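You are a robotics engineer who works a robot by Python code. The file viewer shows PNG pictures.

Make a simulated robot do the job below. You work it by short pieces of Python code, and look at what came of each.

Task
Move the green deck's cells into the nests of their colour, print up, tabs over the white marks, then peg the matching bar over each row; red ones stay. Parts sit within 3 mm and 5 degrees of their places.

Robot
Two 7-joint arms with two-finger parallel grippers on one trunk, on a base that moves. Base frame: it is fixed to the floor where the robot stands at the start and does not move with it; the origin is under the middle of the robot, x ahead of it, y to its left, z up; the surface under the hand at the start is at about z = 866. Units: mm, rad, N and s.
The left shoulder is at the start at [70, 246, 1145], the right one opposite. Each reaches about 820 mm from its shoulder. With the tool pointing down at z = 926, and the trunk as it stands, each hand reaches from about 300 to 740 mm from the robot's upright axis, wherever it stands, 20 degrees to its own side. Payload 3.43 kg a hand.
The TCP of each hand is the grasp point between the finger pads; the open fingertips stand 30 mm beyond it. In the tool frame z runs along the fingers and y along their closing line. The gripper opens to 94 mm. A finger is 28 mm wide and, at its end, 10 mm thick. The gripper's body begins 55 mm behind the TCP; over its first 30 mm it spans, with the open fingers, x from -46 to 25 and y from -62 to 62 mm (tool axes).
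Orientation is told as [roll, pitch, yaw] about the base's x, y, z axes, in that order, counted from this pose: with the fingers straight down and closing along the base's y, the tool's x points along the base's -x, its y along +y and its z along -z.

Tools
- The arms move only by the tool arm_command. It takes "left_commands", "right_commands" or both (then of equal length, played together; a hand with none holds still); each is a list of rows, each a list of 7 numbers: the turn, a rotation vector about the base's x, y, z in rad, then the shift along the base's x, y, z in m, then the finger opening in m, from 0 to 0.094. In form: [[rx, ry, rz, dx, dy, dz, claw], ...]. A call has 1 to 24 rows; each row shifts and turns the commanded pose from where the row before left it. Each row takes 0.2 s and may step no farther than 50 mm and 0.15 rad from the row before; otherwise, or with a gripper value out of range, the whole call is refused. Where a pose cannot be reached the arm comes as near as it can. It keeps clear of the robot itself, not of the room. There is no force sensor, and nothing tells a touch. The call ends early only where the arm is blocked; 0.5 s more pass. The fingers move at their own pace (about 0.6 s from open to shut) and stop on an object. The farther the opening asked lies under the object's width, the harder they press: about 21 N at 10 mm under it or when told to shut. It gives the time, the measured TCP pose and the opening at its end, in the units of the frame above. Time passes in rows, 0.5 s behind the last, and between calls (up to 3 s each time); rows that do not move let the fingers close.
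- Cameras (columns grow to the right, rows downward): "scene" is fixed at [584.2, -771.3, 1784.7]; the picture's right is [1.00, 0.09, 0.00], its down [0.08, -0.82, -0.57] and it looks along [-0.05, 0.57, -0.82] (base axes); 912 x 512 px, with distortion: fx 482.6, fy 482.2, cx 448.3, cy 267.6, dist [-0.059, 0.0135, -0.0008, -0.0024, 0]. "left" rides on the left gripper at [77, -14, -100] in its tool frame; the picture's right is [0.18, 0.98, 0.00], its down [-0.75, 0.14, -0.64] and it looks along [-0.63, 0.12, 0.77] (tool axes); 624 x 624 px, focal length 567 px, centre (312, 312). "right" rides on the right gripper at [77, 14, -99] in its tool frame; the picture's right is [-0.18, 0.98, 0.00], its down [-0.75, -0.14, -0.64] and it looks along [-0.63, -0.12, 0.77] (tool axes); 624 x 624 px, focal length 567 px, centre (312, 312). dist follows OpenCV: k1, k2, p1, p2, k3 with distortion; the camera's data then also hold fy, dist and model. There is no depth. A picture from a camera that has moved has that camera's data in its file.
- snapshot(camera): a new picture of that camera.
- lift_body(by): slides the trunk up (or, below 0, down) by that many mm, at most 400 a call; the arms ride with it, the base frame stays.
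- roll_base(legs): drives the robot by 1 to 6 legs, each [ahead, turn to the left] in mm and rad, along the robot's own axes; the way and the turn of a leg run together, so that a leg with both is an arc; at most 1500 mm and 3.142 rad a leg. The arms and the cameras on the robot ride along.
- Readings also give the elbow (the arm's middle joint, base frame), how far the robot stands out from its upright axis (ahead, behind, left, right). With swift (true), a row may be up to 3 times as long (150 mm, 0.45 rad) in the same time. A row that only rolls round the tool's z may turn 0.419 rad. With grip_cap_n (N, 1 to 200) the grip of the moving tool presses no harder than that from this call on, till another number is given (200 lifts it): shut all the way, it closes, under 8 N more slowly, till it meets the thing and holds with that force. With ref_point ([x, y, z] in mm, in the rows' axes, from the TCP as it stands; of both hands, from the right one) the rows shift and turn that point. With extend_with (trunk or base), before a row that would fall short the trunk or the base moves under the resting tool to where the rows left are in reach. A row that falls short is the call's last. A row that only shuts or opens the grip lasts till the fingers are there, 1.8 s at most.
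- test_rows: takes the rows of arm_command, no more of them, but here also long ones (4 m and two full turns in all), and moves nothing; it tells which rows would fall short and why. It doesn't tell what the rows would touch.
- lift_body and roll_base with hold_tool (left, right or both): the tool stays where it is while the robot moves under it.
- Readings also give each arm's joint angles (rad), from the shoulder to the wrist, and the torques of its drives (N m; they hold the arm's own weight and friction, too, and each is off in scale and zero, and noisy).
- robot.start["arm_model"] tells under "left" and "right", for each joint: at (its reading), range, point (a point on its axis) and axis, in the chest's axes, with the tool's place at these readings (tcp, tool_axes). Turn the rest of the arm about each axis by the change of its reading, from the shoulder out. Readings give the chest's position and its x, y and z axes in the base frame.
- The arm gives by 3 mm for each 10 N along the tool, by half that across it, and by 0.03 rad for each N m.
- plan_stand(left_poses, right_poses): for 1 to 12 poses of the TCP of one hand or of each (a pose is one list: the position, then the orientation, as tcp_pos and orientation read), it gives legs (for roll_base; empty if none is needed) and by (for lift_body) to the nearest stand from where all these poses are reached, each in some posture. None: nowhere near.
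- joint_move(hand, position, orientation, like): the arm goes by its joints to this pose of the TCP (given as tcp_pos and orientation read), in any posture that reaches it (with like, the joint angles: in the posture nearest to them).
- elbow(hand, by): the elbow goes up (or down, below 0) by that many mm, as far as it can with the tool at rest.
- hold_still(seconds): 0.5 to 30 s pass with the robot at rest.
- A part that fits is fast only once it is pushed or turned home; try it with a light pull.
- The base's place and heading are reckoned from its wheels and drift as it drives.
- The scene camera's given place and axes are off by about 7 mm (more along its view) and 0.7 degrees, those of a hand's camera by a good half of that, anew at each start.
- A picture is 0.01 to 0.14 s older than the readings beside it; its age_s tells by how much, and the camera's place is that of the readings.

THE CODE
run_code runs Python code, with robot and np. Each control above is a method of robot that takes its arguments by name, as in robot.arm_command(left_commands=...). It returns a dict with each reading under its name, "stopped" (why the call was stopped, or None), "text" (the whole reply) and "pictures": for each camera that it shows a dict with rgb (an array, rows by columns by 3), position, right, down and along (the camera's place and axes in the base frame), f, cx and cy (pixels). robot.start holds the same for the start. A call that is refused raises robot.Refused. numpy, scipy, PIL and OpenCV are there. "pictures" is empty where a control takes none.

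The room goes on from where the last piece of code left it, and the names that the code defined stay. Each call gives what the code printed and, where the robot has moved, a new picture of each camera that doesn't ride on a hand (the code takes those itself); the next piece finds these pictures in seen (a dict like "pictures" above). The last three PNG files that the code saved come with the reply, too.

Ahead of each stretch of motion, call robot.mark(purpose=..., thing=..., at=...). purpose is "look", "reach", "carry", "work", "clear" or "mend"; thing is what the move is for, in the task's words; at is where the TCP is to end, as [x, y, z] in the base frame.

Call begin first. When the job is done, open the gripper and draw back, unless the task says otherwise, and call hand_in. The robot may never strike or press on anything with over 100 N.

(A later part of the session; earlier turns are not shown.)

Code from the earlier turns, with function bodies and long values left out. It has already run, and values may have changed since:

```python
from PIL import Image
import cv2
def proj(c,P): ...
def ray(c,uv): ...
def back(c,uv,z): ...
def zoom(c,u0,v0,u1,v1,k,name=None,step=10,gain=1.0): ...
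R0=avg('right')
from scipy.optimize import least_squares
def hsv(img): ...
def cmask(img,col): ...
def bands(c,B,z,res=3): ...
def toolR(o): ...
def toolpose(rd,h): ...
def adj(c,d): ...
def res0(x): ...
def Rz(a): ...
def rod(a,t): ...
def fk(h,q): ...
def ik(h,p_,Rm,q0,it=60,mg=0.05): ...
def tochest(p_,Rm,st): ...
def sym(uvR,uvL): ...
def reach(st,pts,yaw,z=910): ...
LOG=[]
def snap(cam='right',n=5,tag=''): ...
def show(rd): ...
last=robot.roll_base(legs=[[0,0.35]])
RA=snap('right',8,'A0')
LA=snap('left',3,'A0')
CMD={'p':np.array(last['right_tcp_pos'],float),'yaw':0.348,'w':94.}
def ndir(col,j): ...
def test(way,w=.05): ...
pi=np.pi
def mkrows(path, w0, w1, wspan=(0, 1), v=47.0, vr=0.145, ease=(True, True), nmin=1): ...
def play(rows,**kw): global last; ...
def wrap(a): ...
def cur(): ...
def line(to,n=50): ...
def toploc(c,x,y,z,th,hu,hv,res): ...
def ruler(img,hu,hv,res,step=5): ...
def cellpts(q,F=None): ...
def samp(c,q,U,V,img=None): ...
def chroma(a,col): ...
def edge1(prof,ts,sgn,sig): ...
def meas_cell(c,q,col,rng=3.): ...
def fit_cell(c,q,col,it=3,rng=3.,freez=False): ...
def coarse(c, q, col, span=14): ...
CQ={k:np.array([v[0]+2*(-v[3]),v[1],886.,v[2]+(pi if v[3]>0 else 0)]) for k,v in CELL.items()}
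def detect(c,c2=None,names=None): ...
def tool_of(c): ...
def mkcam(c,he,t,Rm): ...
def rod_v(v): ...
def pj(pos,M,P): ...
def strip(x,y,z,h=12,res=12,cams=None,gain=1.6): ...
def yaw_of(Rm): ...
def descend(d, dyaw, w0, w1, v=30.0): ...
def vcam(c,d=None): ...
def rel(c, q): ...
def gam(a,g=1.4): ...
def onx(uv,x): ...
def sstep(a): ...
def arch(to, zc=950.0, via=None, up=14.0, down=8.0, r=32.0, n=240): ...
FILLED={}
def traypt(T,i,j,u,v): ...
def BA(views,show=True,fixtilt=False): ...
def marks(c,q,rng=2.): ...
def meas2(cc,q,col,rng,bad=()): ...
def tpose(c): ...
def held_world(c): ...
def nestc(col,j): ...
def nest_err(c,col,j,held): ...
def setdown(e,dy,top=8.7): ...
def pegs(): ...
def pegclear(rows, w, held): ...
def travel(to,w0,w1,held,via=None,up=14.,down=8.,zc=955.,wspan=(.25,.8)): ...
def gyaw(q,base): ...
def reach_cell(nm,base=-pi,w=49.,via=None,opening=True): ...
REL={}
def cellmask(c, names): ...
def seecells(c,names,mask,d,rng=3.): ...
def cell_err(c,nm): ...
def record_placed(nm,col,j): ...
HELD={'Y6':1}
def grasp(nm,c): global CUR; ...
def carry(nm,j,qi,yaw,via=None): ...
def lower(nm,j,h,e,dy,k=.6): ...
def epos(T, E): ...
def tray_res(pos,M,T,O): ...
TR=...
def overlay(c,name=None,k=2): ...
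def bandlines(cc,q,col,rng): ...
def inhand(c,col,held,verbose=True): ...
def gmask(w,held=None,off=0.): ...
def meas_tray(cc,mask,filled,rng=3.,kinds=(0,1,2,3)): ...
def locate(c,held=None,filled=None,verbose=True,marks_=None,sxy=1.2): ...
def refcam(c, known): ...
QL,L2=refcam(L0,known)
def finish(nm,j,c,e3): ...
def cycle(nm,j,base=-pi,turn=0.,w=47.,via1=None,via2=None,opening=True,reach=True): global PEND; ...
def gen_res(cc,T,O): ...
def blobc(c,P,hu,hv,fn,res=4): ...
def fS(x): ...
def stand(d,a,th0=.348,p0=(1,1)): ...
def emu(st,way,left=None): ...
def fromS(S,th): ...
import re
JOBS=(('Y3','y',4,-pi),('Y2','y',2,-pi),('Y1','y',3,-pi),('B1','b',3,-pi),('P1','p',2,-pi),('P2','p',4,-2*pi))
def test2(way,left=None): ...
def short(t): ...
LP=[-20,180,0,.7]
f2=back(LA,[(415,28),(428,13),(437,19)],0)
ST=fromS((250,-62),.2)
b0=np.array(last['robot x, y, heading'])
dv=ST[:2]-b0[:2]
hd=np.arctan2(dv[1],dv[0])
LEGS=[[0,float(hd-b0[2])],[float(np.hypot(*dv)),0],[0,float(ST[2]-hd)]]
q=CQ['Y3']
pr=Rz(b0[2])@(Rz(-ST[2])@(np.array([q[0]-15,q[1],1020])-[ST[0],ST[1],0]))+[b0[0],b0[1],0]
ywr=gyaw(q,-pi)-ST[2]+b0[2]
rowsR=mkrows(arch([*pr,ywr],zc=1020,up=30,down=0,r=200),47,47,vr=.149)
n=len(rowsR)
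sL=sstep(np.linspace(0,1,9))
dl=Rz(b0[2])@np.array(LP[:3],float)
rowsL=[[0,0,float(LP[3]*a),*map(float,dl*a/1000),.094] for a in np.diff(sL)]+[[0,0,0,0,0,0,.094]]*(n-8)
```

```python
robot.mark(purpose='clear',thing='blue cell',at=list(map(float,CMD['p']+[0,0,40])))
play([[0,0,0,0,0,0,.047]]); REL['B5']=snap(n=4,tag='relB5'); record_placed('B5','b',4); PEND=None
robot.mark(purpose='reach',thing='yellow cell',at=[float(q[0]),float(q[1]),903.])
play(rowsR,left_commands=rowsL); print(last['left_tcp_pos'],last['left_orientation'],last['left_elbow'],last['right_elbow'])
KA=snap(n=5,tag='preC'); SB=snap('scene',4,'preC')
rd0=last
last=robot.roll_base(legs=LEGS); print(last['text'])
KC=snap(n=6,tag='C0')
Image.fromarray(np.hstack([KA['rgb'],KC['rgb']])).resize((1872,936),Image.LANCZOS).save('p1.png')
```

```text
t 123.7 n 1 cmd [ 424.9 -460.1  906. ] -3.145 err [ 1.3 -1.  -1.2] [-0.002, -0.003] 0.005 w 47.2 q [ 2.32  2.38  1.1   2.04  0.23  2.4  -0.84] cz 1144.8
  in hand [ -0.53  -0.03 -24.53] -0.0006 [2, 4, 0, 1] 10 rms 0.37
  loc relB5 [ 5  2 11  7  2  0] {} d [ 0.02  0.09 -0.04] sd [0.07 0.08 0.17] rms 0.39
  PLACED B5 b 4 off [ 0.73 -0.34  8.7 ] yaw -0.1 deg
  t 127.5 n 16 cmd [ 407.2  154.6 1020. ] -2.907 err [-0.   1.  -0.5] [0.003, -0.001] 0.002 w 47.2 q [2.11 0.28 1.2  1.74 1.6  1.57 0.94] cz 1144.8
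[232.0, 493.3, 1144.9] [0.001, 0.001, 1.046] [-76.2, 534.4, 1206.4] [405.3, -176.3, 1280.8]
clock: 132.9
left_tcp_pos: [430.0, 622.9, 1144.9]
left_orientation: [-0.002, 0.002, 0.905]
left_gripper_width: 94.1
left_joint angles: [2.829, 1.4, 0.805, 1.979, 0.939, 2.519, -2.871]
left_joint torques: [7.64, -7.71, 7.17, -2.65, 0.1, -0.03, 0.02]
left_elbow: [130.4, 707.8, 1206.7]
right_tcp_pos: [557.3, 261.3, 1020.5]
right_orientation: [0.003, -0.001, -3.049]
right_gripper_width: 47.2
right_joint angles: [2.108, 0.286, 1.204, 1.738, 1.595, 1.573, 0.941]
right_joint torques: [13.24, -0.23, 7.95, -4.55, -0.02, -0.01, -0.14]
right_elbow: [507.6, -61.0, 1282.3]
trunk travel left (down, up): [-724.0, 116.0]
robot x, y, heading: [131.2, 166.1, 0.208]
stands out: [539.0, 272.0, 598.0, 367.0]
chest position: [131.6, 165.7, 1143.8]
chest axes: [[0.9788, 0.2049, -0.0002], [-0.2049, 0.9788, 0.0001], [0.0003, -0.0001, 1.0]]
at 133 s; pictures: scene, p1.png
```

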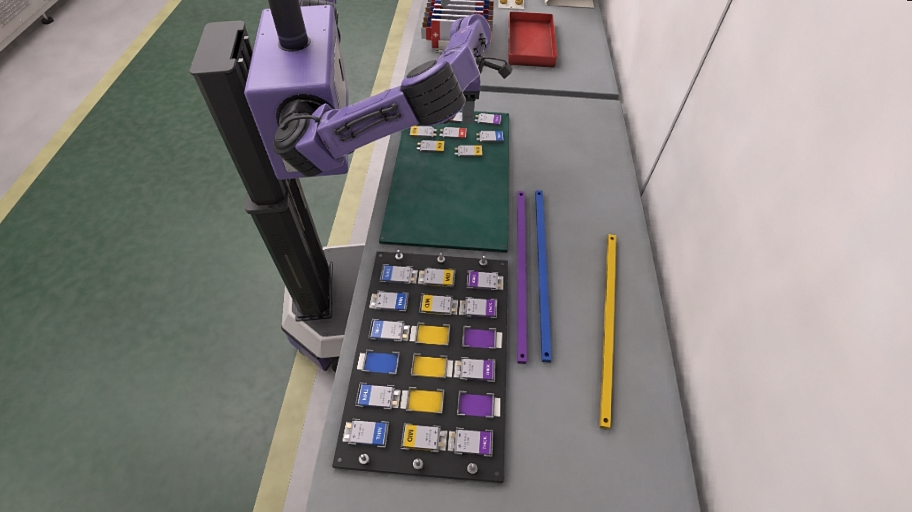

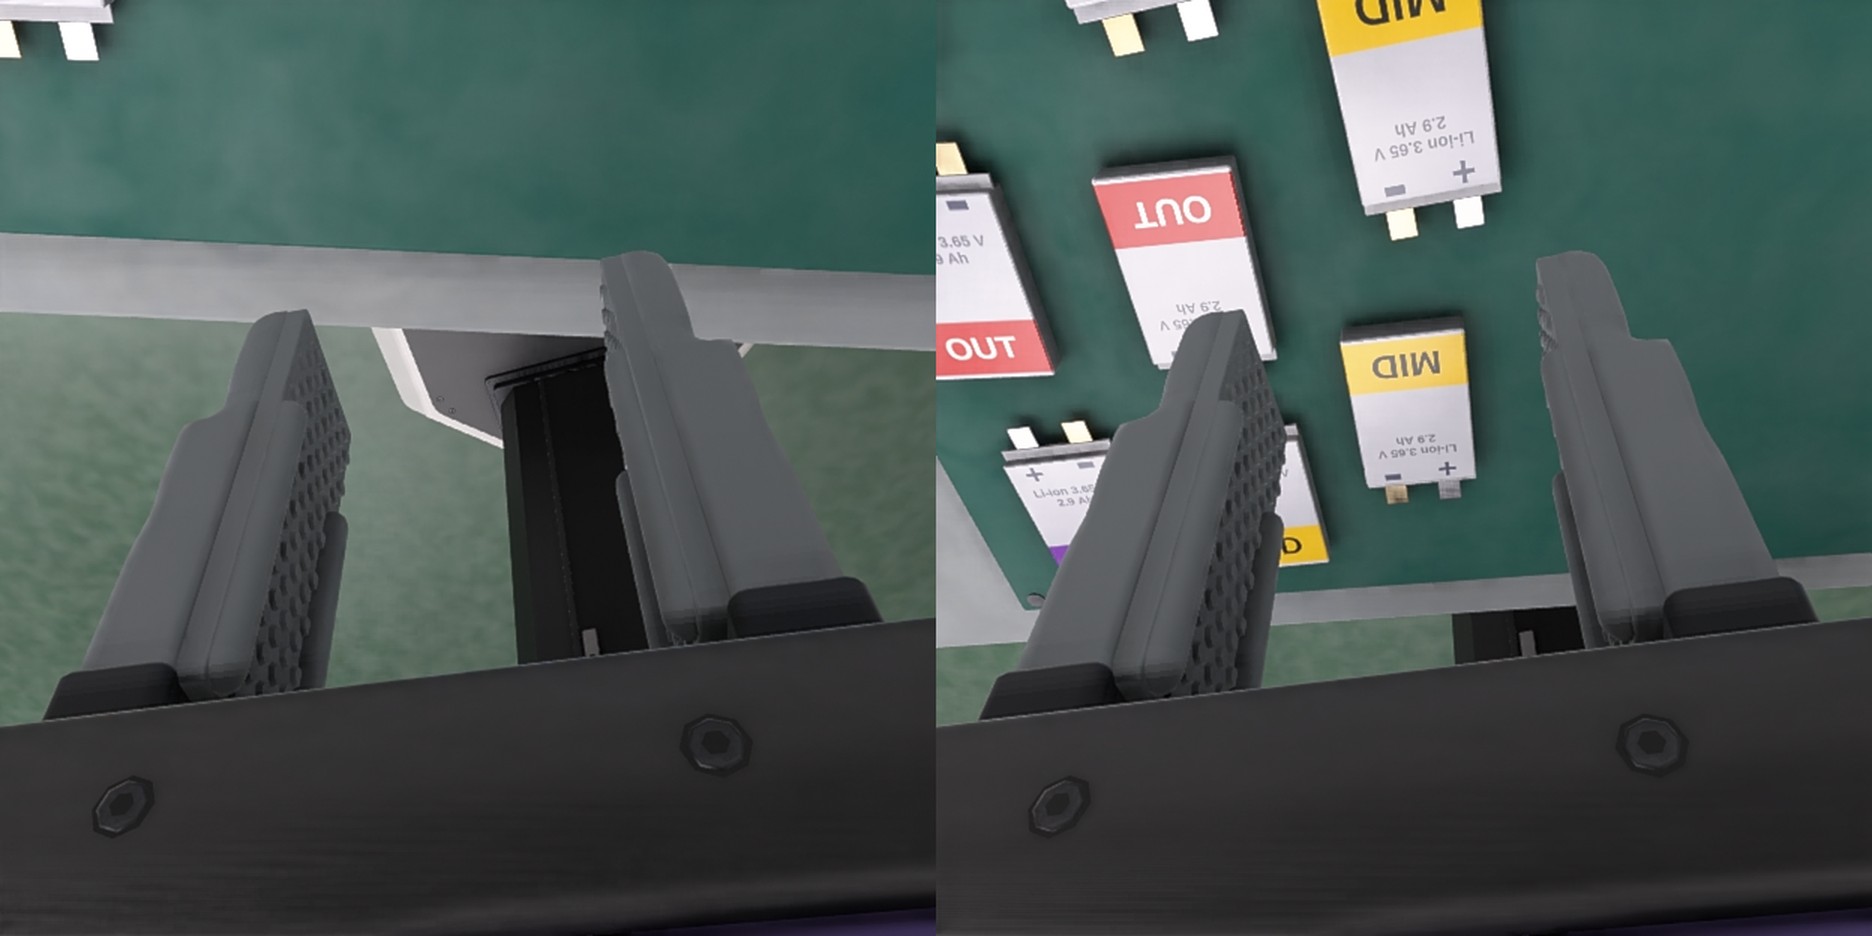

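```python
CMD['p']=np.array(last['right_tcp_pos'],float); CMD['yaw']=wrap(last['right_orientation'][2]+pi)-pi
KC['T']=tool_of(KC); CMD['p']=KC['T'][0].copy(); print(CMD)
qr=fit_cell(L2,coarse(L2,np.array([522,331,879.5,0.]),'r'),'r'); print(qr[0],qr[2]); CQ['R1']=qr[0]
cc=vcam(KC); pairs=[]
for k in ('Y2','Y3','R1'):
    q=CQ[k].copy()
    if k!='Y3':
        q1=coarse(cc,q,k[0].lower()); q=q1 if q1 is not None else q
    else: q[:2]+=pairs[0][1][:2]-pairs[0][0][:2]
    for it in range(3):
        m=meas2(cc,q,k[0].lower(),3.); ids=list(m); uv=np.array([m[i] for i in ids])
        if k=='R1':
            ids=[i for i in ids if i>1]; uv=np.array([m[i] for i in ids])
        o=least_squares(lambda x:np.r_[(proj(cc,cellpts(x)[ids])-uv).ravel()/.35,(x[2]-879.5)/.3],q); q=o.x
    pairs.append((CQ[k].copy(),q)); print(k,ids,np.round(q,3),'shift',np.round(q-CQ[k],4),o.cost)
```

```text
{'p': array([ 557.13194829,  262.21707203, 1020.22438767]), 'yaw': -3.049, 'w': np.float64(47.0)}
[523.59236109 330.44521159 879.5000129    0.00383016] 0.21055839522942624
Y2 [2, 3, 4, 5, 0, 1] [464.826 266.459 879.643   0.027] shift [-0.1964 -1.1566  0.1431  0.0049] 2.004956263476192
Y3 [3, 0, 1] [571.566 257.487 879.51    0.094] shift [-0.1263 -0.596   0.0096  0.0054] 0.14057866173668163
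R1 [2, 3, 4, 5] [523.169 329.492 879.618   0.009] shift [-0.4233 -0.9534  0.1183  0.0052] 1.0348765877987405
at 133 s; pictures: none, as the robot has not moved
```

```python
def shoulder():
    b=last['robot x, y, heading']; return np.array(b[:2])+(Rz(b[2])@[70,-246,0])[:2]
def autovia(to,dmin=300.):
    a=CMD['p'][:2]; b=np.array(to[:2]); S=shoulder(); s_=np.linspace(0,1,50)[:,None]
    dmin=min(dmin,np.linalg.norm(a-S)-3,np.linalg.norm(b-S)-3)
    for off in range(0,400,10):
        v=(a+b)/2+[off,0]; XY=(1-s_)**2*a+2*s_*(1-s_)*v+s_**2*b
        if np.linalg.norm(XY-S,axis=1).min()>=dmin: return v if off else None
def travel(to,w0,w1,held,via=None,up=14.,down=8.,zc=955.,wspan=(.25,.8)):
    if via is None: via=autovia(to)
    for k in range(5):
        rows=mkrows(arch(to,zc=zc+2*k,via=via,up=up+6*k,down=down+(4*k if down else 0)),w0,w1,wspan,vr=.149)
        cl=pegclear(rows,max(w0,w1,40),held)
        if cl>7: break
    assert cl>5,('peg',cl)
    return rows
def remap(dxy,dth,ce):
    Rm=Rz(dth)[:2,:2]; f=lambda p_:Rm@(np.array(p_[:2])-ce[:2])+ce[:2]+dxy
    TR['x0'],TR['y0']=f([TR['x0'],TR['y0']]); TR['yaw']+=dth
    for k in CQ: CQ[k]=np.r_[f(CQ[k]),CQ[k][2],CQ[k][3]+dth]
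TR_A=dict(TR); CQ_A={k:v.copy() for k,v in CQ.items()}
q=CQ['Y3']=pairs[1][1]; CQ['Y2']=pairs[0][1]
robot.mark(purpose='reach',thing='yellow cell',at=[float(q[0]),float(q[1]),903.])
play(mkrows(line([q[0],q[1],942,gyaw(q,-pi)]),47,47))
k=snap(n=4,tag='hovY3'); g,qi=grasp('Y3',k)
h,e,dy=carry('Y3',4,qi,-pi); print(h['d'],last['right_elbow'])
Image.fromarray(np.hstack([overlay(a,k=1) for a in (k,g,h)])).save('p1.png')
```

```text
t 134.2 n 4 cmd [571.6 257.5 942. ] -3.047 err [-0.3 -1.8  0.6] [0.003, -0.001] -0.001 w 47.2 q [1.97 0.27 1.12 1.73 1.51 1.43 1.01] cz 1143.8
  cell Y3 [572.384 257.555 879.542   0.094] map off [0.82 0.07 0.03] rel [  0.35   0.44 -63.05] dyaw 0.0009 [2, 3, 4, 5, 0, 1] rms 0.14
  t 135.3 n 3 cmd [571.9 257.9 903. ] -3.047 err [-0.3 -0.5  1.7] [0.003, -0.001] -0.001 w 47.2 q [1.9  0.26 1.09 1.72 1.47 1.36 1.05] cz 1143.8
  in hand [  0.59  -0.08 -25.01] 0.0032 [2, 3, 4, 5, 0, 1] 10 rms 0.49
  t 135.9 n 1 cmd [571.9 257.9 903. ] -3.047 err [-1.3 -1.2  0.7] [0.004, -0.001] -0.001 w 39.6 q [1.9  0.26 1.09 1.72 1.47 1.36 1.05] cz 1143.8
  t 140.3 n 19 cmd [ 524.7 -459.5  916. ] -3.140 err [ 0.3 -0.1 -0.1] [0.002, 0.001] 0.001 w 39.6 q [ 2.18  2.09  1.18  1.56  0.55  2.12 -1.02] cz 1143.8
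  in hand [  0.23  -0.15 -24.9 ] 0.0026 [2, 3, 4, 5, 0, 1] 10 rms 0.61
  loc nestY3 [7 3 3 9 3 2] {'Y6': 3, 'B5': 2} d [-1.12 -0.05  0.01] sd [0.13 0.08 0.1 ] rms 0.46
  to nest [0.32 0.18] top above floor 19.29 dyaw -0.0018 | true-cmd [-0.73 -0.28 -0.83]
[-1.12256336 -0.05136995  0.01151424 -0.0000784   0.0004842  -0.00168494] [211.0, -336.7, 1064.3]
at 140 s; pictures: scene, p1.png
```

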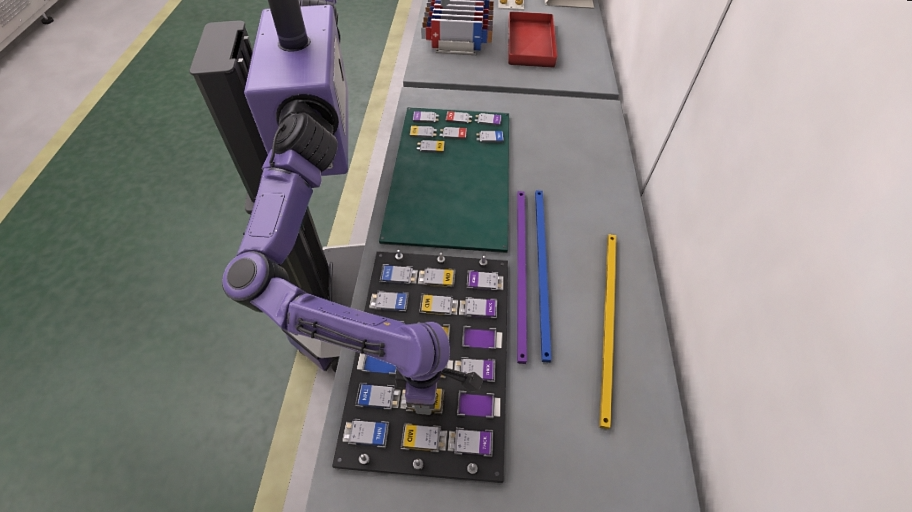

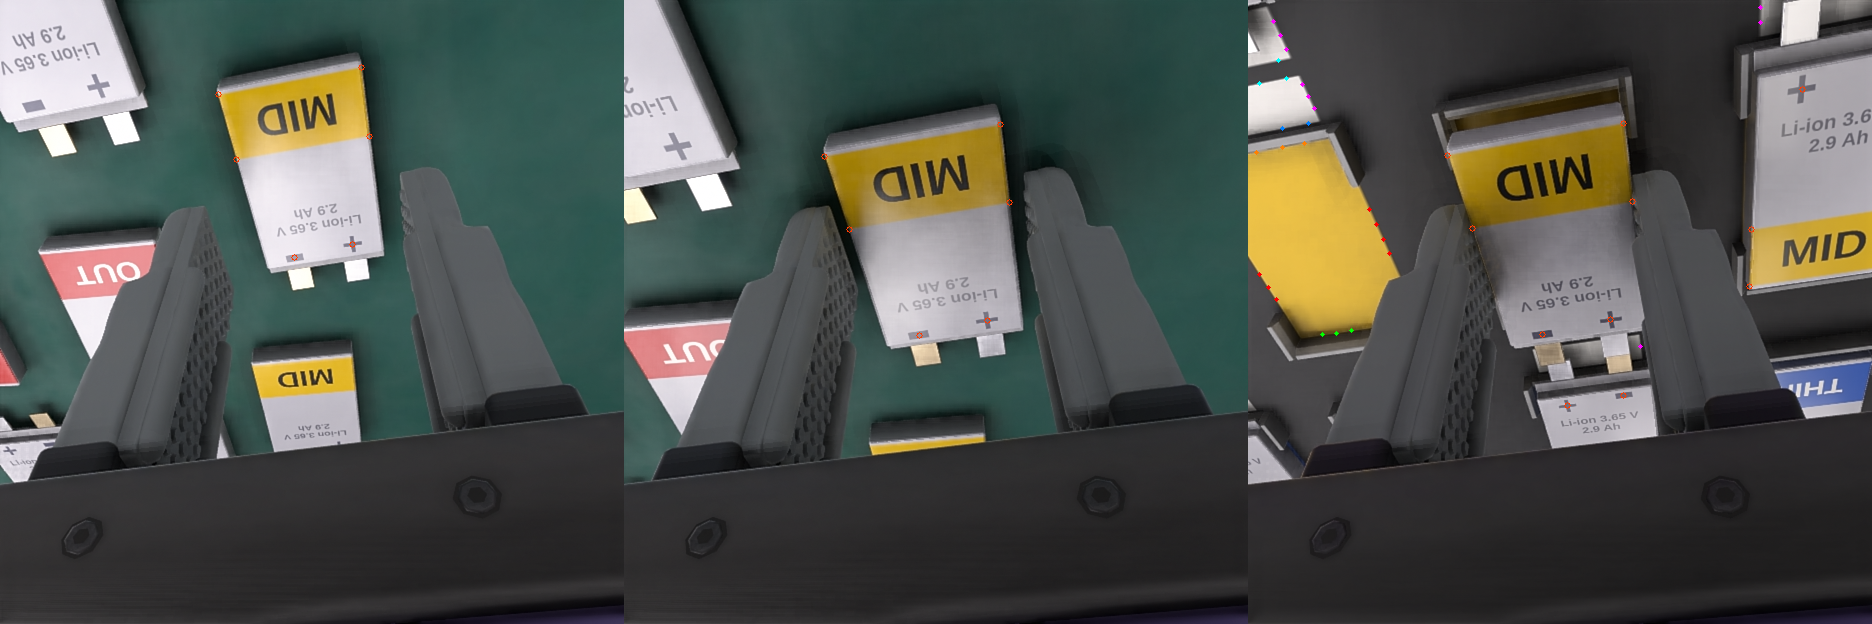

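```python
remap(np.array([1.0,0.]),.0015,nestc('y',4))
e,dy=nest_err(h,'y',4,HELD['Y3'])
c,e3=lower('Y3',4,h,e,dy,.5); assert np.abs(c['q_in'][:3]-h['q_in'][:3]).max()<.9
c,e3=finish('Y3',4,c,e3); assert -e3[2]<10
FILLED[('y',4)]='Y3'; PEND=('Y3',4); SHOTS=[]
cycle('Y2',2)
cycle('Y1',3)
cycle('B1',3)
```

```text
in hand [  0.23  -0.15 -24.9 ] 0.0026 [2, 3, 4, 5, 0, 1] 10 rms 0.61
  loc nestY3 [7 3 3 9 3 2] {'Y6': 3, 'B5': 2} d [-0.15 -0.05  0.01] sd [0.13 0.08 0.1 ] rms 0.46
  to nest [0.34 0.18] top above floor 19.29 dyaw -0.0015 | true-cmd [ 0.24 -0.27 -0.83]
  t 141.5 n 3 cmd [ 525.2 -459.5  905.4] -3.141 err [ 0.4  0.2 -1.1] [0.002, 0.001] 0.001 w 39.6 q [ 2.2   2.1   1.15  1.56  0.55  2.09 -1.  ] cz 1143.8
  in hand [  0.24  -0.19 -24.93] 0.0035 [2, 3, 4, 5, 0, 1] 10 rms 0.64
  loc seatY3 [ 5  3  4 14  2  2] {'Y6': 2, 'B5': 2} d [-0.65 -0.69 -0.05] sd [0.12 0.06 0.09] rms 0.41
  to nest [ 0.11 -0.54] top above floor 9.12 dyaw -0.0019 | true-cmd [ 0.03  0.37 -0.38]
  torque change [ 0.14 -0.65 -0.1  -0.16  0.06  0.01 -0.12]
== Y2 -> 2
  t 142.1 n 1 cmd [ 525.2 -459.5  905.4] -3.141 err [ 0.4 -0.1 -1.3] [0.002, 0.001] 0.001 w 47.2 q [ 2.2   2.1   1.15  1.56  0.55  2.09 -1.  ] cz 1143.8
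  t 146.5 n 19 cmd [464.7 266.4 942. ] -3.113 err [ 1.6 -1.8  0.4] [0.006, 0.001] -0.002 w 47.2 q [2.03 0.22 1.18 1.99 1.51 1.37 1.41] cz 1143.2
  in hand [  0.24  -0.09 -25.32] 0.0020 [2, 3, 4, 5, 0, 1] 10 rms 0.46
code14:22: RuntimeWarning: invalid value encountered in scalar divide
  return (w*ts).sum()/w.sum(), g[i]*sig*2.5
  loc relY3 [ 5  1  4 14  2  2] {'B5': 2} d [-0.53 -0.71 -0.09] sd [0.13 0.07 0.09] rms 0.40
  PLACED Y3 y 4 off [0.   0.14 8.5 ] yaw 0.0 deg
  cell Y2 [466.044 266.276 879.745   0.028] map off [ 1.31 -0.09  0.1 ] rel [ -0.75   0.12 -62.51] dyaw 0.0005 [2, 3, 4, 5, 0, 1] rms 0.14
  t 147.6 n 3 cmd [464.  266.5 903.5] -3.112 err [-0.3 -0.6  0.9] [0.004, 0.001] -0.001 w 47.2 q [1.96 0.18 1.13 1.99 1.44 1.3  1.48] cz 1143.2
  in hand [ -1.28  -0.45 -24.16] 0.0007 [2, 3, 4, 5, 0, 1] 10 rms 0.43
  t 148.1 n 1 cmd [464.  266.5 903.5] -3.112 err [-0.1 -0.3  0.8] [0.004, 0.001] -0.001 w 39.1 q [1.96 0.18 1.13 1.99 1.44 1.3  1.48] cz 1143.2
  t 151.9 n 16 cmd [ 523.5 -315.4  915.2] -3.139 err [ 1.8 -0.7  0.5] [0.002, 0.002] 0.001 w 39.1 q [ 2.22  2.19  1.07  2.05  0.48  2.22 -0.68] cz 1145.4
  in hand [ -1.33  -0.09 -24.02] 0.0028 [2, 3, 4, 5, 0, 1] 10 rms 0.44
  loc nestY2 [10  6  3 10  5  3] {'Y4': 3, 'B6': 2} d [-0.32 -0.07  0.06] sd [0.11 0.1  0.09] rms 0.43
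  to nest [-1.43  0.4 ] top above floor 20.82 dyaw -0.0016 | true-cmd [ 1.36 -0.4   0.69]
  t 153.0 n 3 cmd [ 522.7 -315.2  903. ] -3.140 err [ 1.4 -0.8  1.8] [0.002, 0.002] 0.002 w 39.1 q [ 2.23  2.21  1.04  2.04  0.47  2.19 -0.66] cz 1145.4
  in hand [ -1.34  -0.09 -24.  ] 0.0030 [2, 3, 4, 5, 0, 1] 10 rms 0.42
  loc seatY2 [ 6  5  3 15  5  3] {'B6': 2} d [ 0.19 -0.95  0.08] sd [0.08 0.11 0.08] rms 0.29
  to nest [-0.14  0.45] top above floor 8.82 dyaw -0.0024 | true-cmd [ 0.8  -0.62  0.78]
  torque change [-0.52 -0.65 -0.49 -0.16  0.    0.    0.05]
  elbow [192.2, -326.0, 1042.0]
== Y1 -> 3
  t 153.5 n 1 cmd [ 522.7 -315.2  903. ] -3.140 err [ 1.1 -1.2 -0.9] [0.004, 0.0] 0.002 w 47.2 q [ 2.23  2.21  1.04  2.04  0.47  2.19 -0.66] cz 1145.4
  t 157.5 n 17 cmd [425.6 327.6 942. ] -3.106 err [ 0.  -1.2  2. ] [0.003, -0.001] 0.001 w 47.2 q [ 2.01 -0.    1.25  1.86  1.55  1.38  1.48] cz 1141.4
  in hand [ -1.17  -0.26 -22.79] 0.0028 [2, 3, 4, 5, 0, 1] 10 rms 0.33
  loc relY2 [ 5  4  3 14  3  3] {'B6': 2} d [-0.58 -0.98  0.17] sd [0.08 0.1  0.08] rms 0.28
  PLACED Y2 y 2 off [ 0.14 -0.42  8.77] yaw 0.1 deg
  cell Y1 [425.367 327.042 880.037   3.18 ] map off [-0.19 -0.56  0.54] rel [ -0.05   0.56 -64.1 ] dyaw 0.0015 [2, 3, 4, 5, 0, 1] rms 0.21
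  t 158.5 n 3 cmd [425.5 328.2 901.9] -3.105 err [0.5 0.6 1.1] [0.001, -0.003] -0.000 w 47.2 q [ 1.94 -0.04  1.19  1.83  1.49  1.31  1.54] cz 1141.4
  in hand [  0.19   2.77 -23.74] 0.0017 [2, 4, 0, 1] 10 rms 0.45
  t 159.5 n 1 cmd [425.5 328.2 901.9] -3.105 err [-0.2 -1.4  1.2] [0.001, -0.003] -0.000 w 39.5 q [ 1.94 -0.04  1.19  1.83  1.49  1.31  1.54] cz 1141.4
  t 163.9 n 19 cmd [ 525.1 -387.4  914.8] -3.139 err [-0.4 -1.5 -0.9] [0.003, 0.001] 0.002 w 39.5 q [ 2.2   2.17  1.14  1.83  0.49  2.2  -0.87] cz 1144.2
  in hand [ -0.25   0.05 -23.8 ] -0.0003 [2, 4, 0, 1] 10 rms 0.51
  loc nestY1 [ 6  0 14 12  5  0] {'Y2': 2} d [-0.15 -1.01  0.46] sd [0.09 0.07 0.11] rms 0.55
  to nest [0.24 0.89] top above floor 19.21 dyaw -0.0018 | true-cmd [-0.68 -0.77 -0.74]
  t 164.9 n 3 cmd [ 525.  -386.9  904.2] -3.140 err [ 0.2 -1.3 -1. ] [0.003, -0.001] 0.004 w 39.5 q [ 2.22  2.18  1.11  1.83  0.49  2.17 -0.86] cz 1144.1
  in hand [ -0.27   0.02 -23.76] -0.0011 [2, 4, 0, 1] 10 rms 0.57
  loc seatY1 [ 2  0 14  8  5  0] {} d [-0.1   0.05  0.93] sd [0.13 0.07 0.16] rms 0.74
  to nest [-0.22 -0.06] top above floor 9.20 dyaw -0.0025 | true-cmd [-0.13 -0.35 -0.28]
  torque change [ 0.16 -0.07  0.04  0.31  0.06 -0.16  0.1 ]
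  elbow [197.2, -330.4, 1044.0]
== B1 -> 3
  t 165.4 n 1 cmd [ 525.  -386.9  904.2] -3.140 err [ 0.2 -1.3 -1.2] [0.003, -0.001] 0.004 w 47.2 q [ 2.22  2.18  1.11  1.82  0.49  2.17 -0.86] cz 1144.2
  t 169.7 n 18 cmd [628.8 324.9 942. ] -3.049 err [-1.9 -0.9  0.4] [0.002, 0.001] -0.000 w 47.2 q [1.88 0.01 1.11 1.27 1.59 1.5  0.79] cz 1146.5
  in hand [ -0.36  -0.02 -24.  ] -0.0008 [2, 4, 0, 1] 10 rms 0.47
  loc relY1 [ 1  0 13  7  5  0] {} d [-0.11  0.03  0.93] sd [0.14 0.08 0.18] rms 0.78
  PLACED Y1 y 3 off [0.32 0.13 8.75] yaw 0.1 deg
  cell B1 [629.916 324.51  879.457   0.096] map off [ 1.07 -0.37 -0.04] rel [  2.94  -1.32 -63.53] dyaw 0.0034 [2, 3, 4, 5, 0, 1] rms 0.19
  t 170.8 n 3 cmd [631.8 323.6 902.5] -3.045 err [-1.4  0.1  1.4] [0.0, -0.001] -0.004 w 47.2 q [1.81 0.   1.09 1.24 1.56 1.44 0.81] cz 1146.5
  in hand [  1.51  -0.28 -23.82] 0.0042 [2, 3, 4, 5, 0] 10 rms 0.42
  t 171.4 n 1 cmd [631.8 323.6 902.5] -3.045 err [-1.3  0.3  1.2] [0.002, -0.004] 0.005 w 39.4 q [ 1.81 -0.    1.09  1.24  1.56  1.44  0.8 ] cz 1146.5
  t 175.8 n 19 cmd [ 428.4 -387.7  914.8] -3.139 err [-1.7 -0.7  0.1] [0.002, 0.003] 0.007 w 39.4 q [ 2.02  2.47  1.33  2.06  0.49  2.21 -0.99] cz 1142.5
  in hand [  1.18  -0.12 -23.6 ] 0.0020 [2, 3, 4, 5, 0, 1] 10 rms 0.64
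  loc nestB1 [0 0 3 8 0 0] {'B6': 3, 'B5': 3} d [ 0.22 -0.42  0.47] sd [0.11 0.09 0.12] rms 0.26
  to nest [0.27 0.22] top above floor 20.48 dyaw -0.0077 | true-cmd [-0.67 -0.28  0.27]
  t 177.0 n 3 cmd [ 428.3 -387.6  903. ] -3.144 err [ 0.2 -1.6 -0.1] [0.0, 0.001] 0.005 w 39.4 q [ 2.04  2.48  1.3   2.05  0.48  2.18 -0.98] cz 1142.5
  in hand [  1.15  -0.15 -23.54] 0.0026 [2, 3, 4, 5, 0, 1] 10 rms 0.76
  loc seatB1 [ 0  0  3 10  0  0] {'B6': 2, 'B5': 2} d [-0.92 -0.38  0.24] sd [0.1  0.07 0.09] rms 0.30
  to nest [0.13 0.45] top above floor 8.87 dyaw -0.0008 | true-cmd [-0.48 -0.64  0.47]
  torque change [ 0.1  -0.11 -0.03  0.4  -0.25 -0.12  0.07]
  elbow [110.9, -294.1, 1040.7]
at 177 s; pictures: scene, p1.png
```

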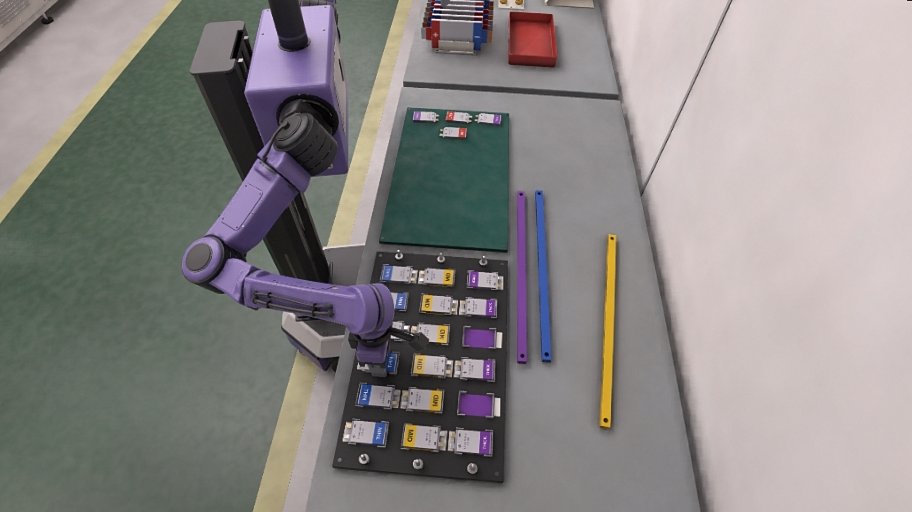

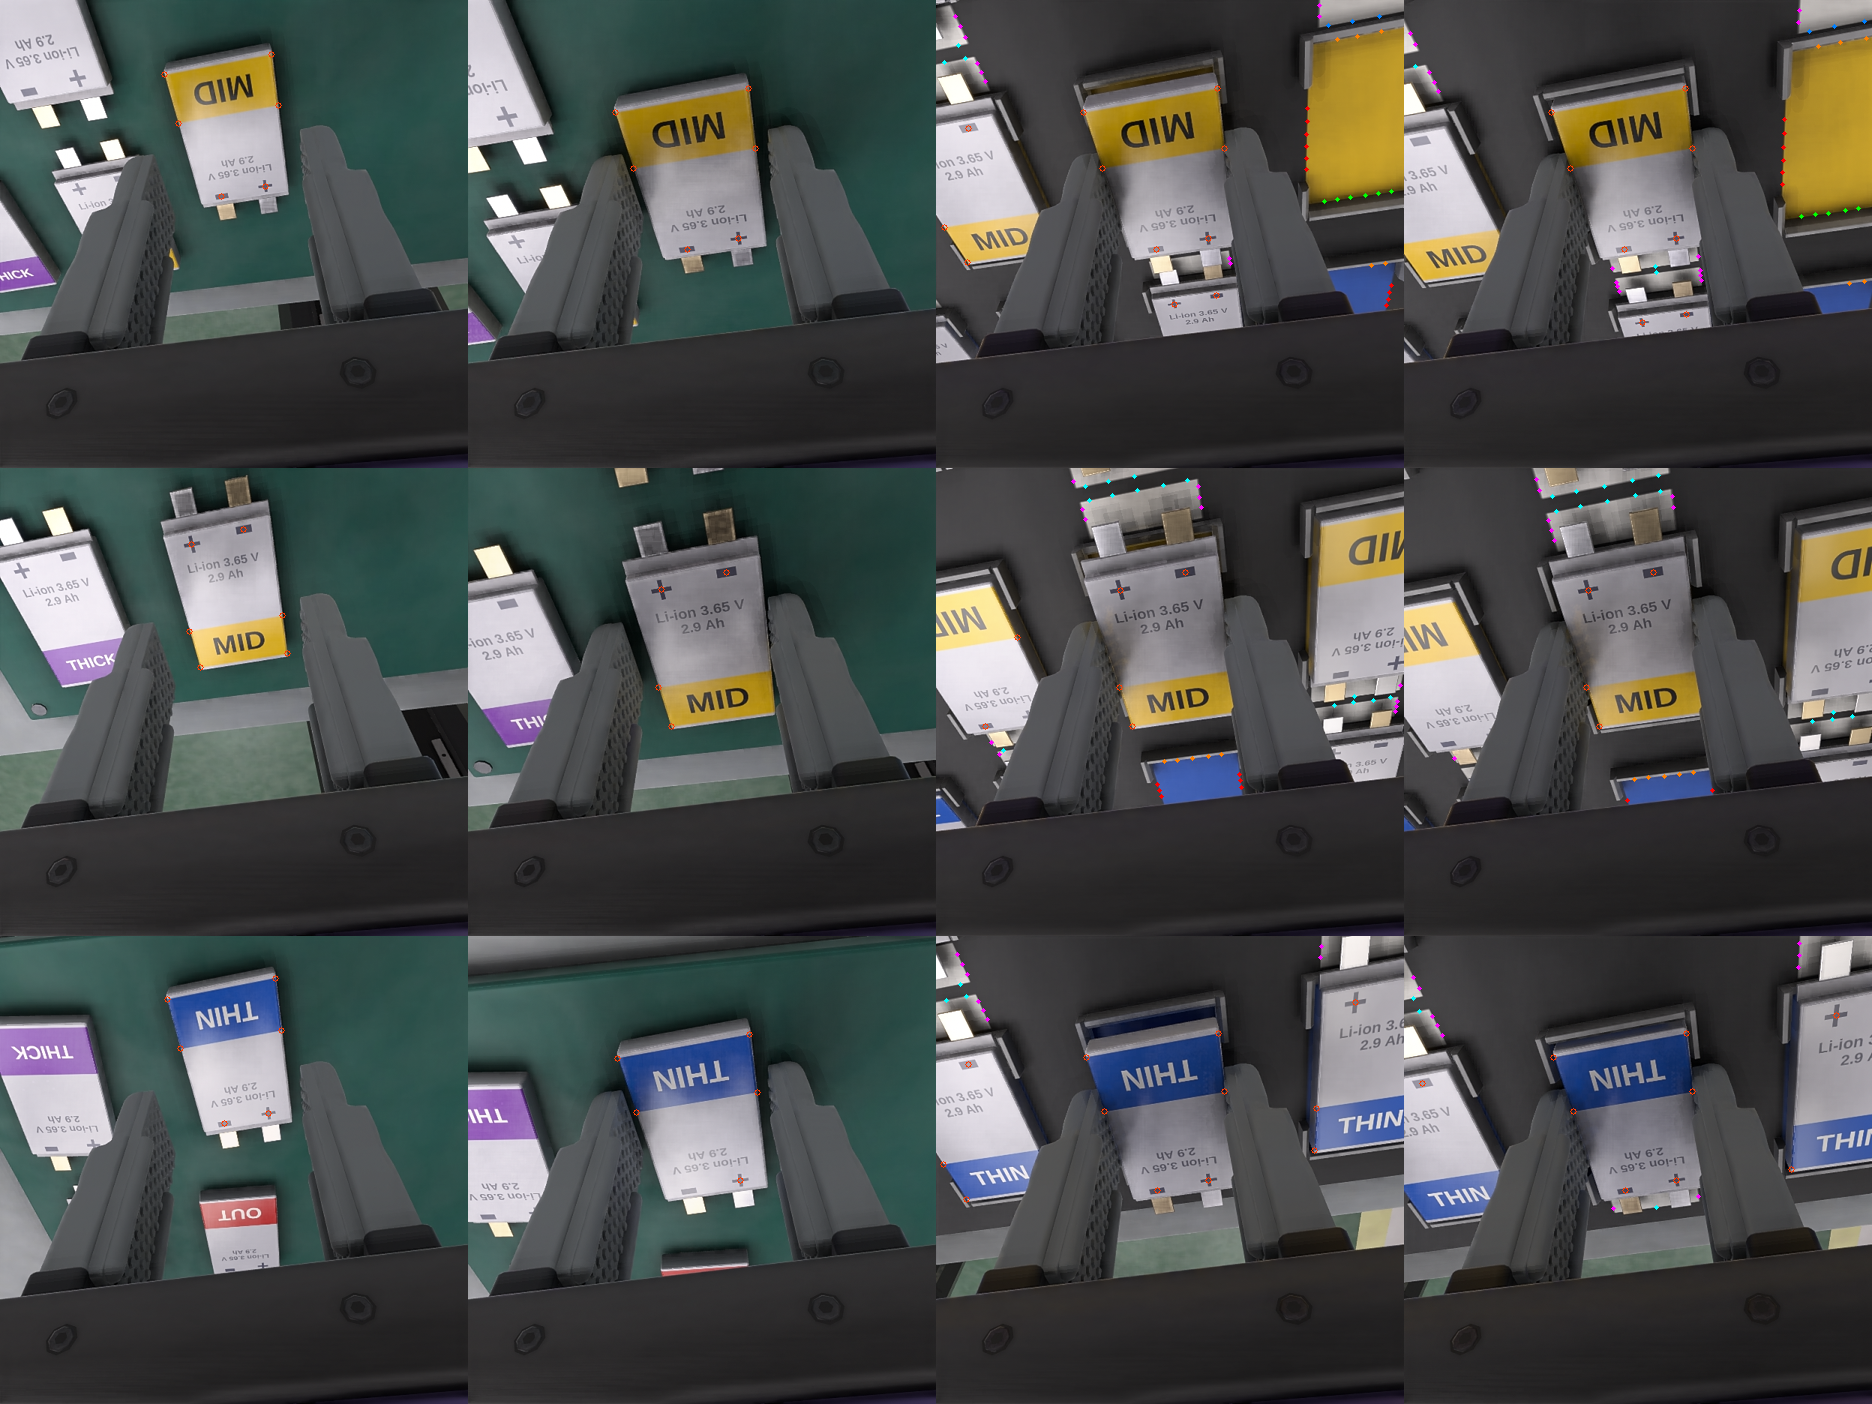

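```python
byTag={c['tag']:c for c in LOG if c['cam']=='right'}
cc=vcam(byTag['hovY1']); q=CQ['P1'].copy(); q[2]=879.6
for it in range(3):
    m=meas2(cc,q,'p',4.); ids=[i for i in m]; uv=np.array([m[i] for i in ids])
    q=least_squares(lambda x:np.r_[(proj(cc,cellpts(x)[ids])-uv).ravel()/.35,(x[2]-879.6)/.1],q,loss='soft_l1').x
print(ids,np.round(q,3),np.round(CQ['P1'],3))
assert np.hypot(*(q-CQ['P1'])[:2])<7
CQ['P1']=q; SHOTS=[]
cycle('P1',2,w=52.)
cycle('P2',4,turn=-pi,w=52.)
```

```text
[2, 0, 1] [424.808 394.569 879.607   3.186] [425.725 390.352 879.5     3.143]
== P1 -> 2
  t 177.8 n 1 cmd [ 428.3 -387.6  903. ] -3.144 err [ 0.2 -1.6 -0.3] [0.0, 0.001] 0.005 w 47.4 q [ 2.04  2.48  1.29  2.05  0.48  2.18 -0.97] cz 1142.5
  t 182.5 n 21 cmd [424.8 394.6 942. ] -3.097 err [-0.8  0.2  0.9] [0.005, -0.002] 0.002 w 52.2 q [ 1.93 -0.22  1.28  1.56  1.52  1.47  1.39] cz 1145.6
  in hand [  1.07  -0.24 -23.48] 0.0033 [2, 3, 4, 5, 0, 1] 10 rms 0.40
  loc relB1 [ 0  0  3 10  0  0] {'B6': 2} d [-0.9  -0.41  0.25] sd [0.13 0.08 0.1 ] rms 0.29
  PLACED B1 b 3 off [-0.04 -0.41  8.8 ] yaw 0.0 deg
  cell P1 [426.24  394.136 879.602   3.182] map off [ 1.43 -0.43 -0.  ] rel [  1.55  -1.83 -63.64] dyaw -0.0063 [4, 5, 0, 1] rms 0.18
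  t 183.6 n 3 cmd [426.4 392.7 902.4] -3.104 err [-1.6  0.2  2.2] [0.002, 0.0] 0.002 w 52.2 q [ 1.89 -0.23  1.22  1.56  1.52  1.38  1.44] cz 1141.7
  in hand [ -0.05  -0.25 -25.01] 0.0029 [4, 0, 1] 10 rms 0.27
  t 184.2 n 1 cmd [426.4 392.7 902.4] -3.104 err [-1.5  0.2  2. ] [0.002, 0.0] 0.002 w 39.2 q [ 1.88 -0.23  1.22  1.56  1.52  1.38  1.44] cz 1141.7
  t 188.6 n 19 cmd [ 622.8 -315.1  916. ] -3.139 err [-1.3  1.4 -2.6] [0.001, -0.001] 0.004 w 39.3 q [ 2.48  1.85  0.73  1.73  0.68  2.03 -0.51] cz 1145.4
  in hand [ -0.12   0.21 -24.8 ] 0.0077 [0, 1] 9 rms 0.29
  loc nestP1 [ 0  0 11  6  0  0] {'Y2': 2} d [-0.34 -0.67  1.09] sd [0.07 0.09 0.2 ] rms 0.22
  to nest [ 0.72 -1.51] top above floor 18.04 dyaw -0.0085 | true-cmd [-0.81  1.76 -2.18]
  t 189.7 n 3 cmd [ 623.1 -315.7  906.7] -3.145 err [-0.8 -0.3  0.7] [0.003, 0.001] 0.001 w 39.3 q [ 2.48  1.86  0.71  1.72  0.69  2.   -0.5 ] cz 1145.4
  in hand [ -0.12   0.19 -24.8 ] 0.0079 [0, 1] 9 rms 0.31
  loc seatP1 [ 0  0 10  7  0  0] {} d [-0.27 -0.5  -0.19] sd [0.08 0.13 0.24] rms 0.24
  to nest [0.75 0.67] top above floor 11.01 dyaw -0.0017 | true-cmd [-1.16  0.22  0.13]
  torque change [ 0.29  0.15 -0.15 -0.31 -0.06  0.02 -0.05]
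  elbow [287.0, -342.2, 1082.4]
  t 190.2 n 1 cmd [ 623.5 -315.4  904.4] -3.145 err [-1.8 -0.6  0.3] [0.003, 0.001] 0.001 w 39.3 q [ 2.48  1.86  0.7   1.72  0.69  2.   -0.5 ] cz 1145.4
  in hand [ -0.13   0.16 -24.8 ] 0.0072 [0, 1] 9 rms 0.31
  loc seatP1 [0 0 9 7 0 0] {} d [-0.24 -0.36  0.41] sd [0.07 0.11 0.21] rms 0.23
  to nest [0.76 0.61] top above floor 8.54 dyaw -0.0006 | true-cmd [-1.53 -0.08 -0.03]
== P2 -> 4
  t 190.7 n 1 cmd [ 623.5 -315.4  904.4] -3.145 err [-1.8 -0.8  0.1] [0.003, 0.001] 0.001 w 47.1 q [ 2.48  1.86  0.7   1.71  0.69  2.   -0.5 ] cz 1145.4
  t 194.9 n 18 cmd [621.  401.4 942. ] -3.215 err [-0.8 -2.2  1.9] [0.01, -0.002] 0.002 w 51.2 q [ 1.8  -0.27  1.13  0.88  1.59  1.62  0.84] cz 1145.4
  in hand [ -0.17  -0.02 -24.58] 0.0062 [0, 1] 10 rms 0.29
  loc relP1 [0 0 8 6 0 0] {} d [-0.29 -0.33  0.36] sd [0.08 0.11 0.22] rms 0.24
  PLACED P1 p 2 off [-0.73 -0.57  8.52] yaw -0.0 deg
  cell P2 [622.195 401.537 879.798  -0.073] map off [1.15 0.12 0.3 ] rel [  1.47   1.69 -63.6 ] dyaw -0.0012 [2, 3, 4, 5, 0, 1] rms 0.15
  t 195.9 n 3 cmd [622.5 403.1 902.4] -3.216 err [-1.2 -1.1  1. ] [0.008, 0.0] 0.003 w 51.2 q [ 1.71 -0.3   1.1   0.82  1.57  1.56  0.85] cz 1145.4
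  in hand [  0.51   1.73 -23.31] 0.0010 [4, 5, 1] 10 rms 0.41
  t 196.5 n 1 cmd [622.5 403.1 902.4] -3.216 err [-1.1 -0.8  1. ] [0.006, 0.0] 0.002 w 39.6 q [ 1.71 -0.3   1.1   0.82  1.57  1.56  0.85] cz 1145.4
  t 201.7 n 23 cmd [ 622.7 -459.2  914.3] -6.280 err [-1.6 -0.7 -0.5] [0.002, 0.001] 0.002 w 39.6 q [2.63 1.79 0.65 1.21 0.7  1.99 2.2 ] cz 1144.5
  in hand [  0.66  -0.12 -23.54] 0.0011 [2, 3, 4, 5, 0, 1] 10 rms 0.64
  loc nestP2 [0 0 4 8 0 0] {'P5': 2, 'P6': 3} d [-0.17 -1.14 -0.01] sd [0.11 0.09 0.12] rms 0.60
  to nest [1.82 0.69] top above floor 19.26 dyaw -0.0021 | true-cmd [-1.95 -0.65 -0.51]
  t 202.8 n 3 cmd [ 623.6 -458.9  903.8] -6.282 err [-1.1 -0.3  0.2] [0.002, 0.001] 0.004 w 39.6 q [2.65 1.79 0.6  1.2  0.72 1.95 2.22] cz 1144.5
  in hand [  0.69  -0.12 -23.6 ] 0.0010 [2, 3, 4, 5, 0, 1] 10 rms 0.64
  loc seatP2 [ 0  0  3 11  0  0] {'P5': 2} d [-1.25 -0.31 -0.75] sd [0.16 0.08 0.1 ] rms 0.54
  to nest [0.36 0.66] top above floor 9.35 dyaw -0.0005 | true-cmd [-1.37 -0.97  0.2 ]
  torque change [ 0.78 -0.75 -0.28 -0.63 -0.03 -0.19 -0.04]
  elbow [311.3, -340.3, 1095.3]
at 203 s; pictures: scene, p1.png
```

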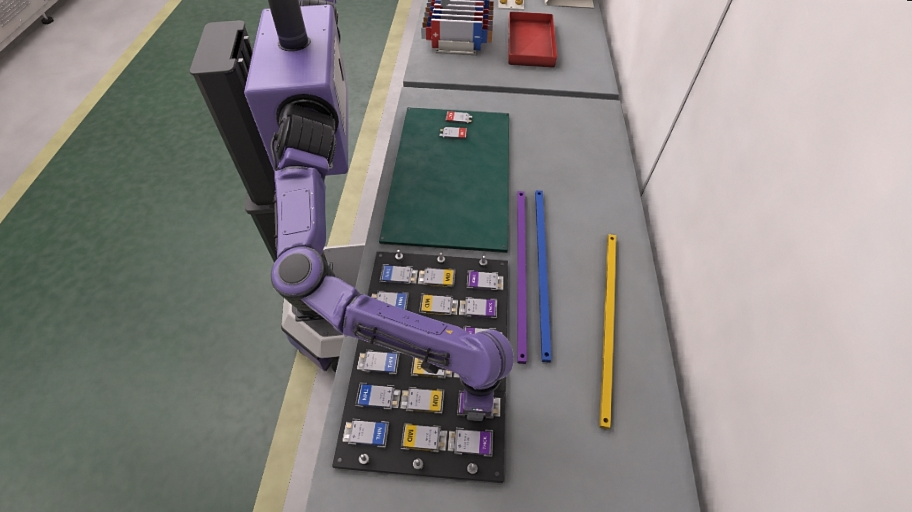

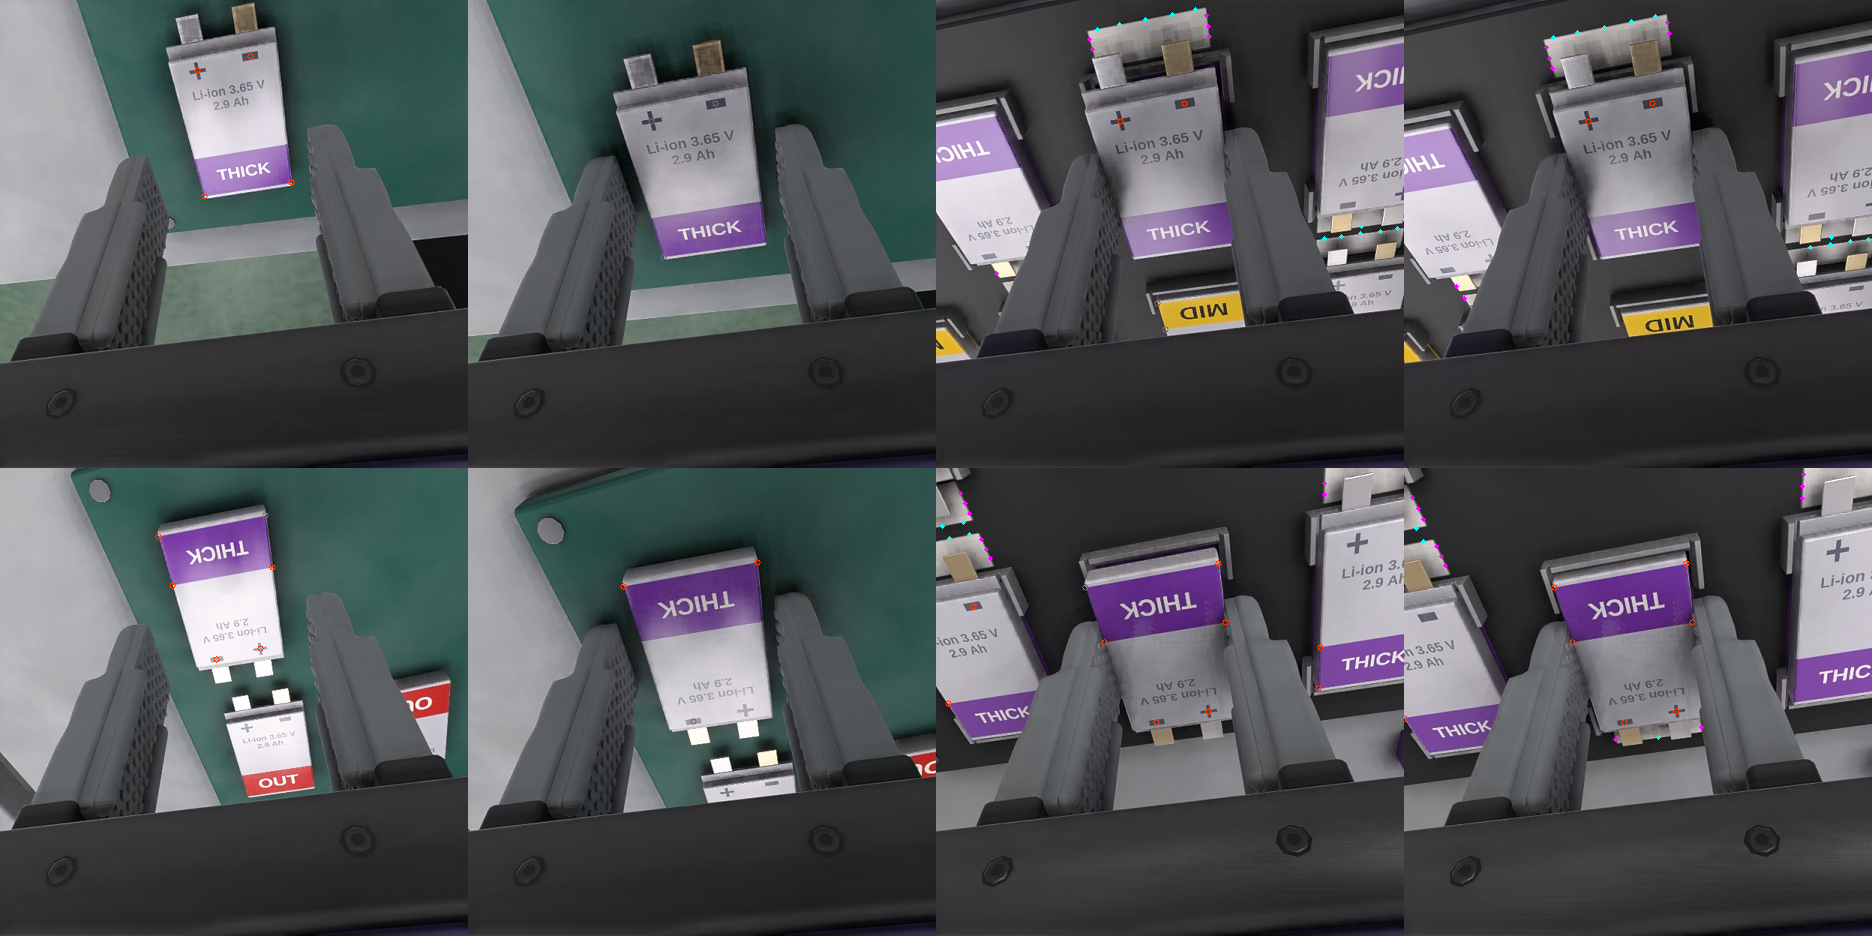

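```python
byTag={c['tag']:c for c in LOG if c['cam']=='right'}
TR_C=dict(TR); CQ_C={k:v.copy() for k,v in CQ.items()}
# stand-A pictures were located against the stand-A map
def trayloc(T,P):
    v=Rz(-T['yaw'])@(np.array(P)-[T['x0'],T['y0'],0]); return v
def circle_fit(cc,P,r,rng=1.5,sgn=-1,fn=None,angs=None,thr=20):
    img=cc['rgb'].astype(np.float32); ts=np.arange(-rng,rng+1e-6,.05); out=[]
    for a in (np.linspace(0,2*pi,48,endpoint=False) if angs is None else angs):
        G=np.array(P)+(r+ts)[None,:,None]*np.stack([np.cos(a+np.array([-.04,0,.04])),np.sin(a+np.array([-.04,0,.04])),np.zeros(3)],1)[:,None,:]
        uv=proj(cc,G).astype(np.float32)
        if uv.min()<1 or uv[...,0].max()>img.shape[1]-2 or uv[...,1].max()>img.shape[0]-2: continue
        pr=cv2.remap(img,uv[...,0],uv[...,1],cv2.INTER_LINEAR).mean(0); pr=pr.mean(-1) if fn is None else fn(pr)
        e=edge1(pr,ts,sgn,4)
        if e and e[1]>thr: out.append(proj(cc,np.array(P)+(r+e[0])*np.array([np.cos(a),np.sin(a),0])))
    return np.array(out).reshape(-1,2)
TRtmp=dict(TR); TR.update(TR_A)
PV={(1,5):['H1','H2','H3'],(2,5):['nestP5','seatP5'],(0,5):['nestB4','seatB4'],(2,0):['nestP3','seatP3'],(1,0):['nestY5','seatY5'],(0,0):['nestB3','seatB3']}
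ims=[]
for (i,j),tags in PV.items():
    g=traypt(TR,i,j,np.array(0.),np.array(48.4 if j==0 else -48.4))
    c=byTag[tags[0]]; cc=vcam(c,c['d'])
    ims.append(np.vstack([ruler(gam(toploc(cc,g[0],g[1],z,TR['yaw'],13,13,12),1.1),13,13,12) for z in (871,880.3,900.5)]))
Image.fromarray(np.hstack(ims)).save('p1.png')
ims=[]
for c,P in ((R0,(712,-348)),(R0,(762.5,-341)),(RA,(711,108.5)),(RA,(758,116))):
    cc=vcam(c,c['d']); ims.append(ruler(gam(toploc(cc,P[0],P[1],873,0,22,22,10)),22,22,10))
Image.fromarray(np.hstack(ims)).save('p2.png')
TR.update(TRtmp)
```

```text
at 203 s; pictures: p1.png, p2.png
```

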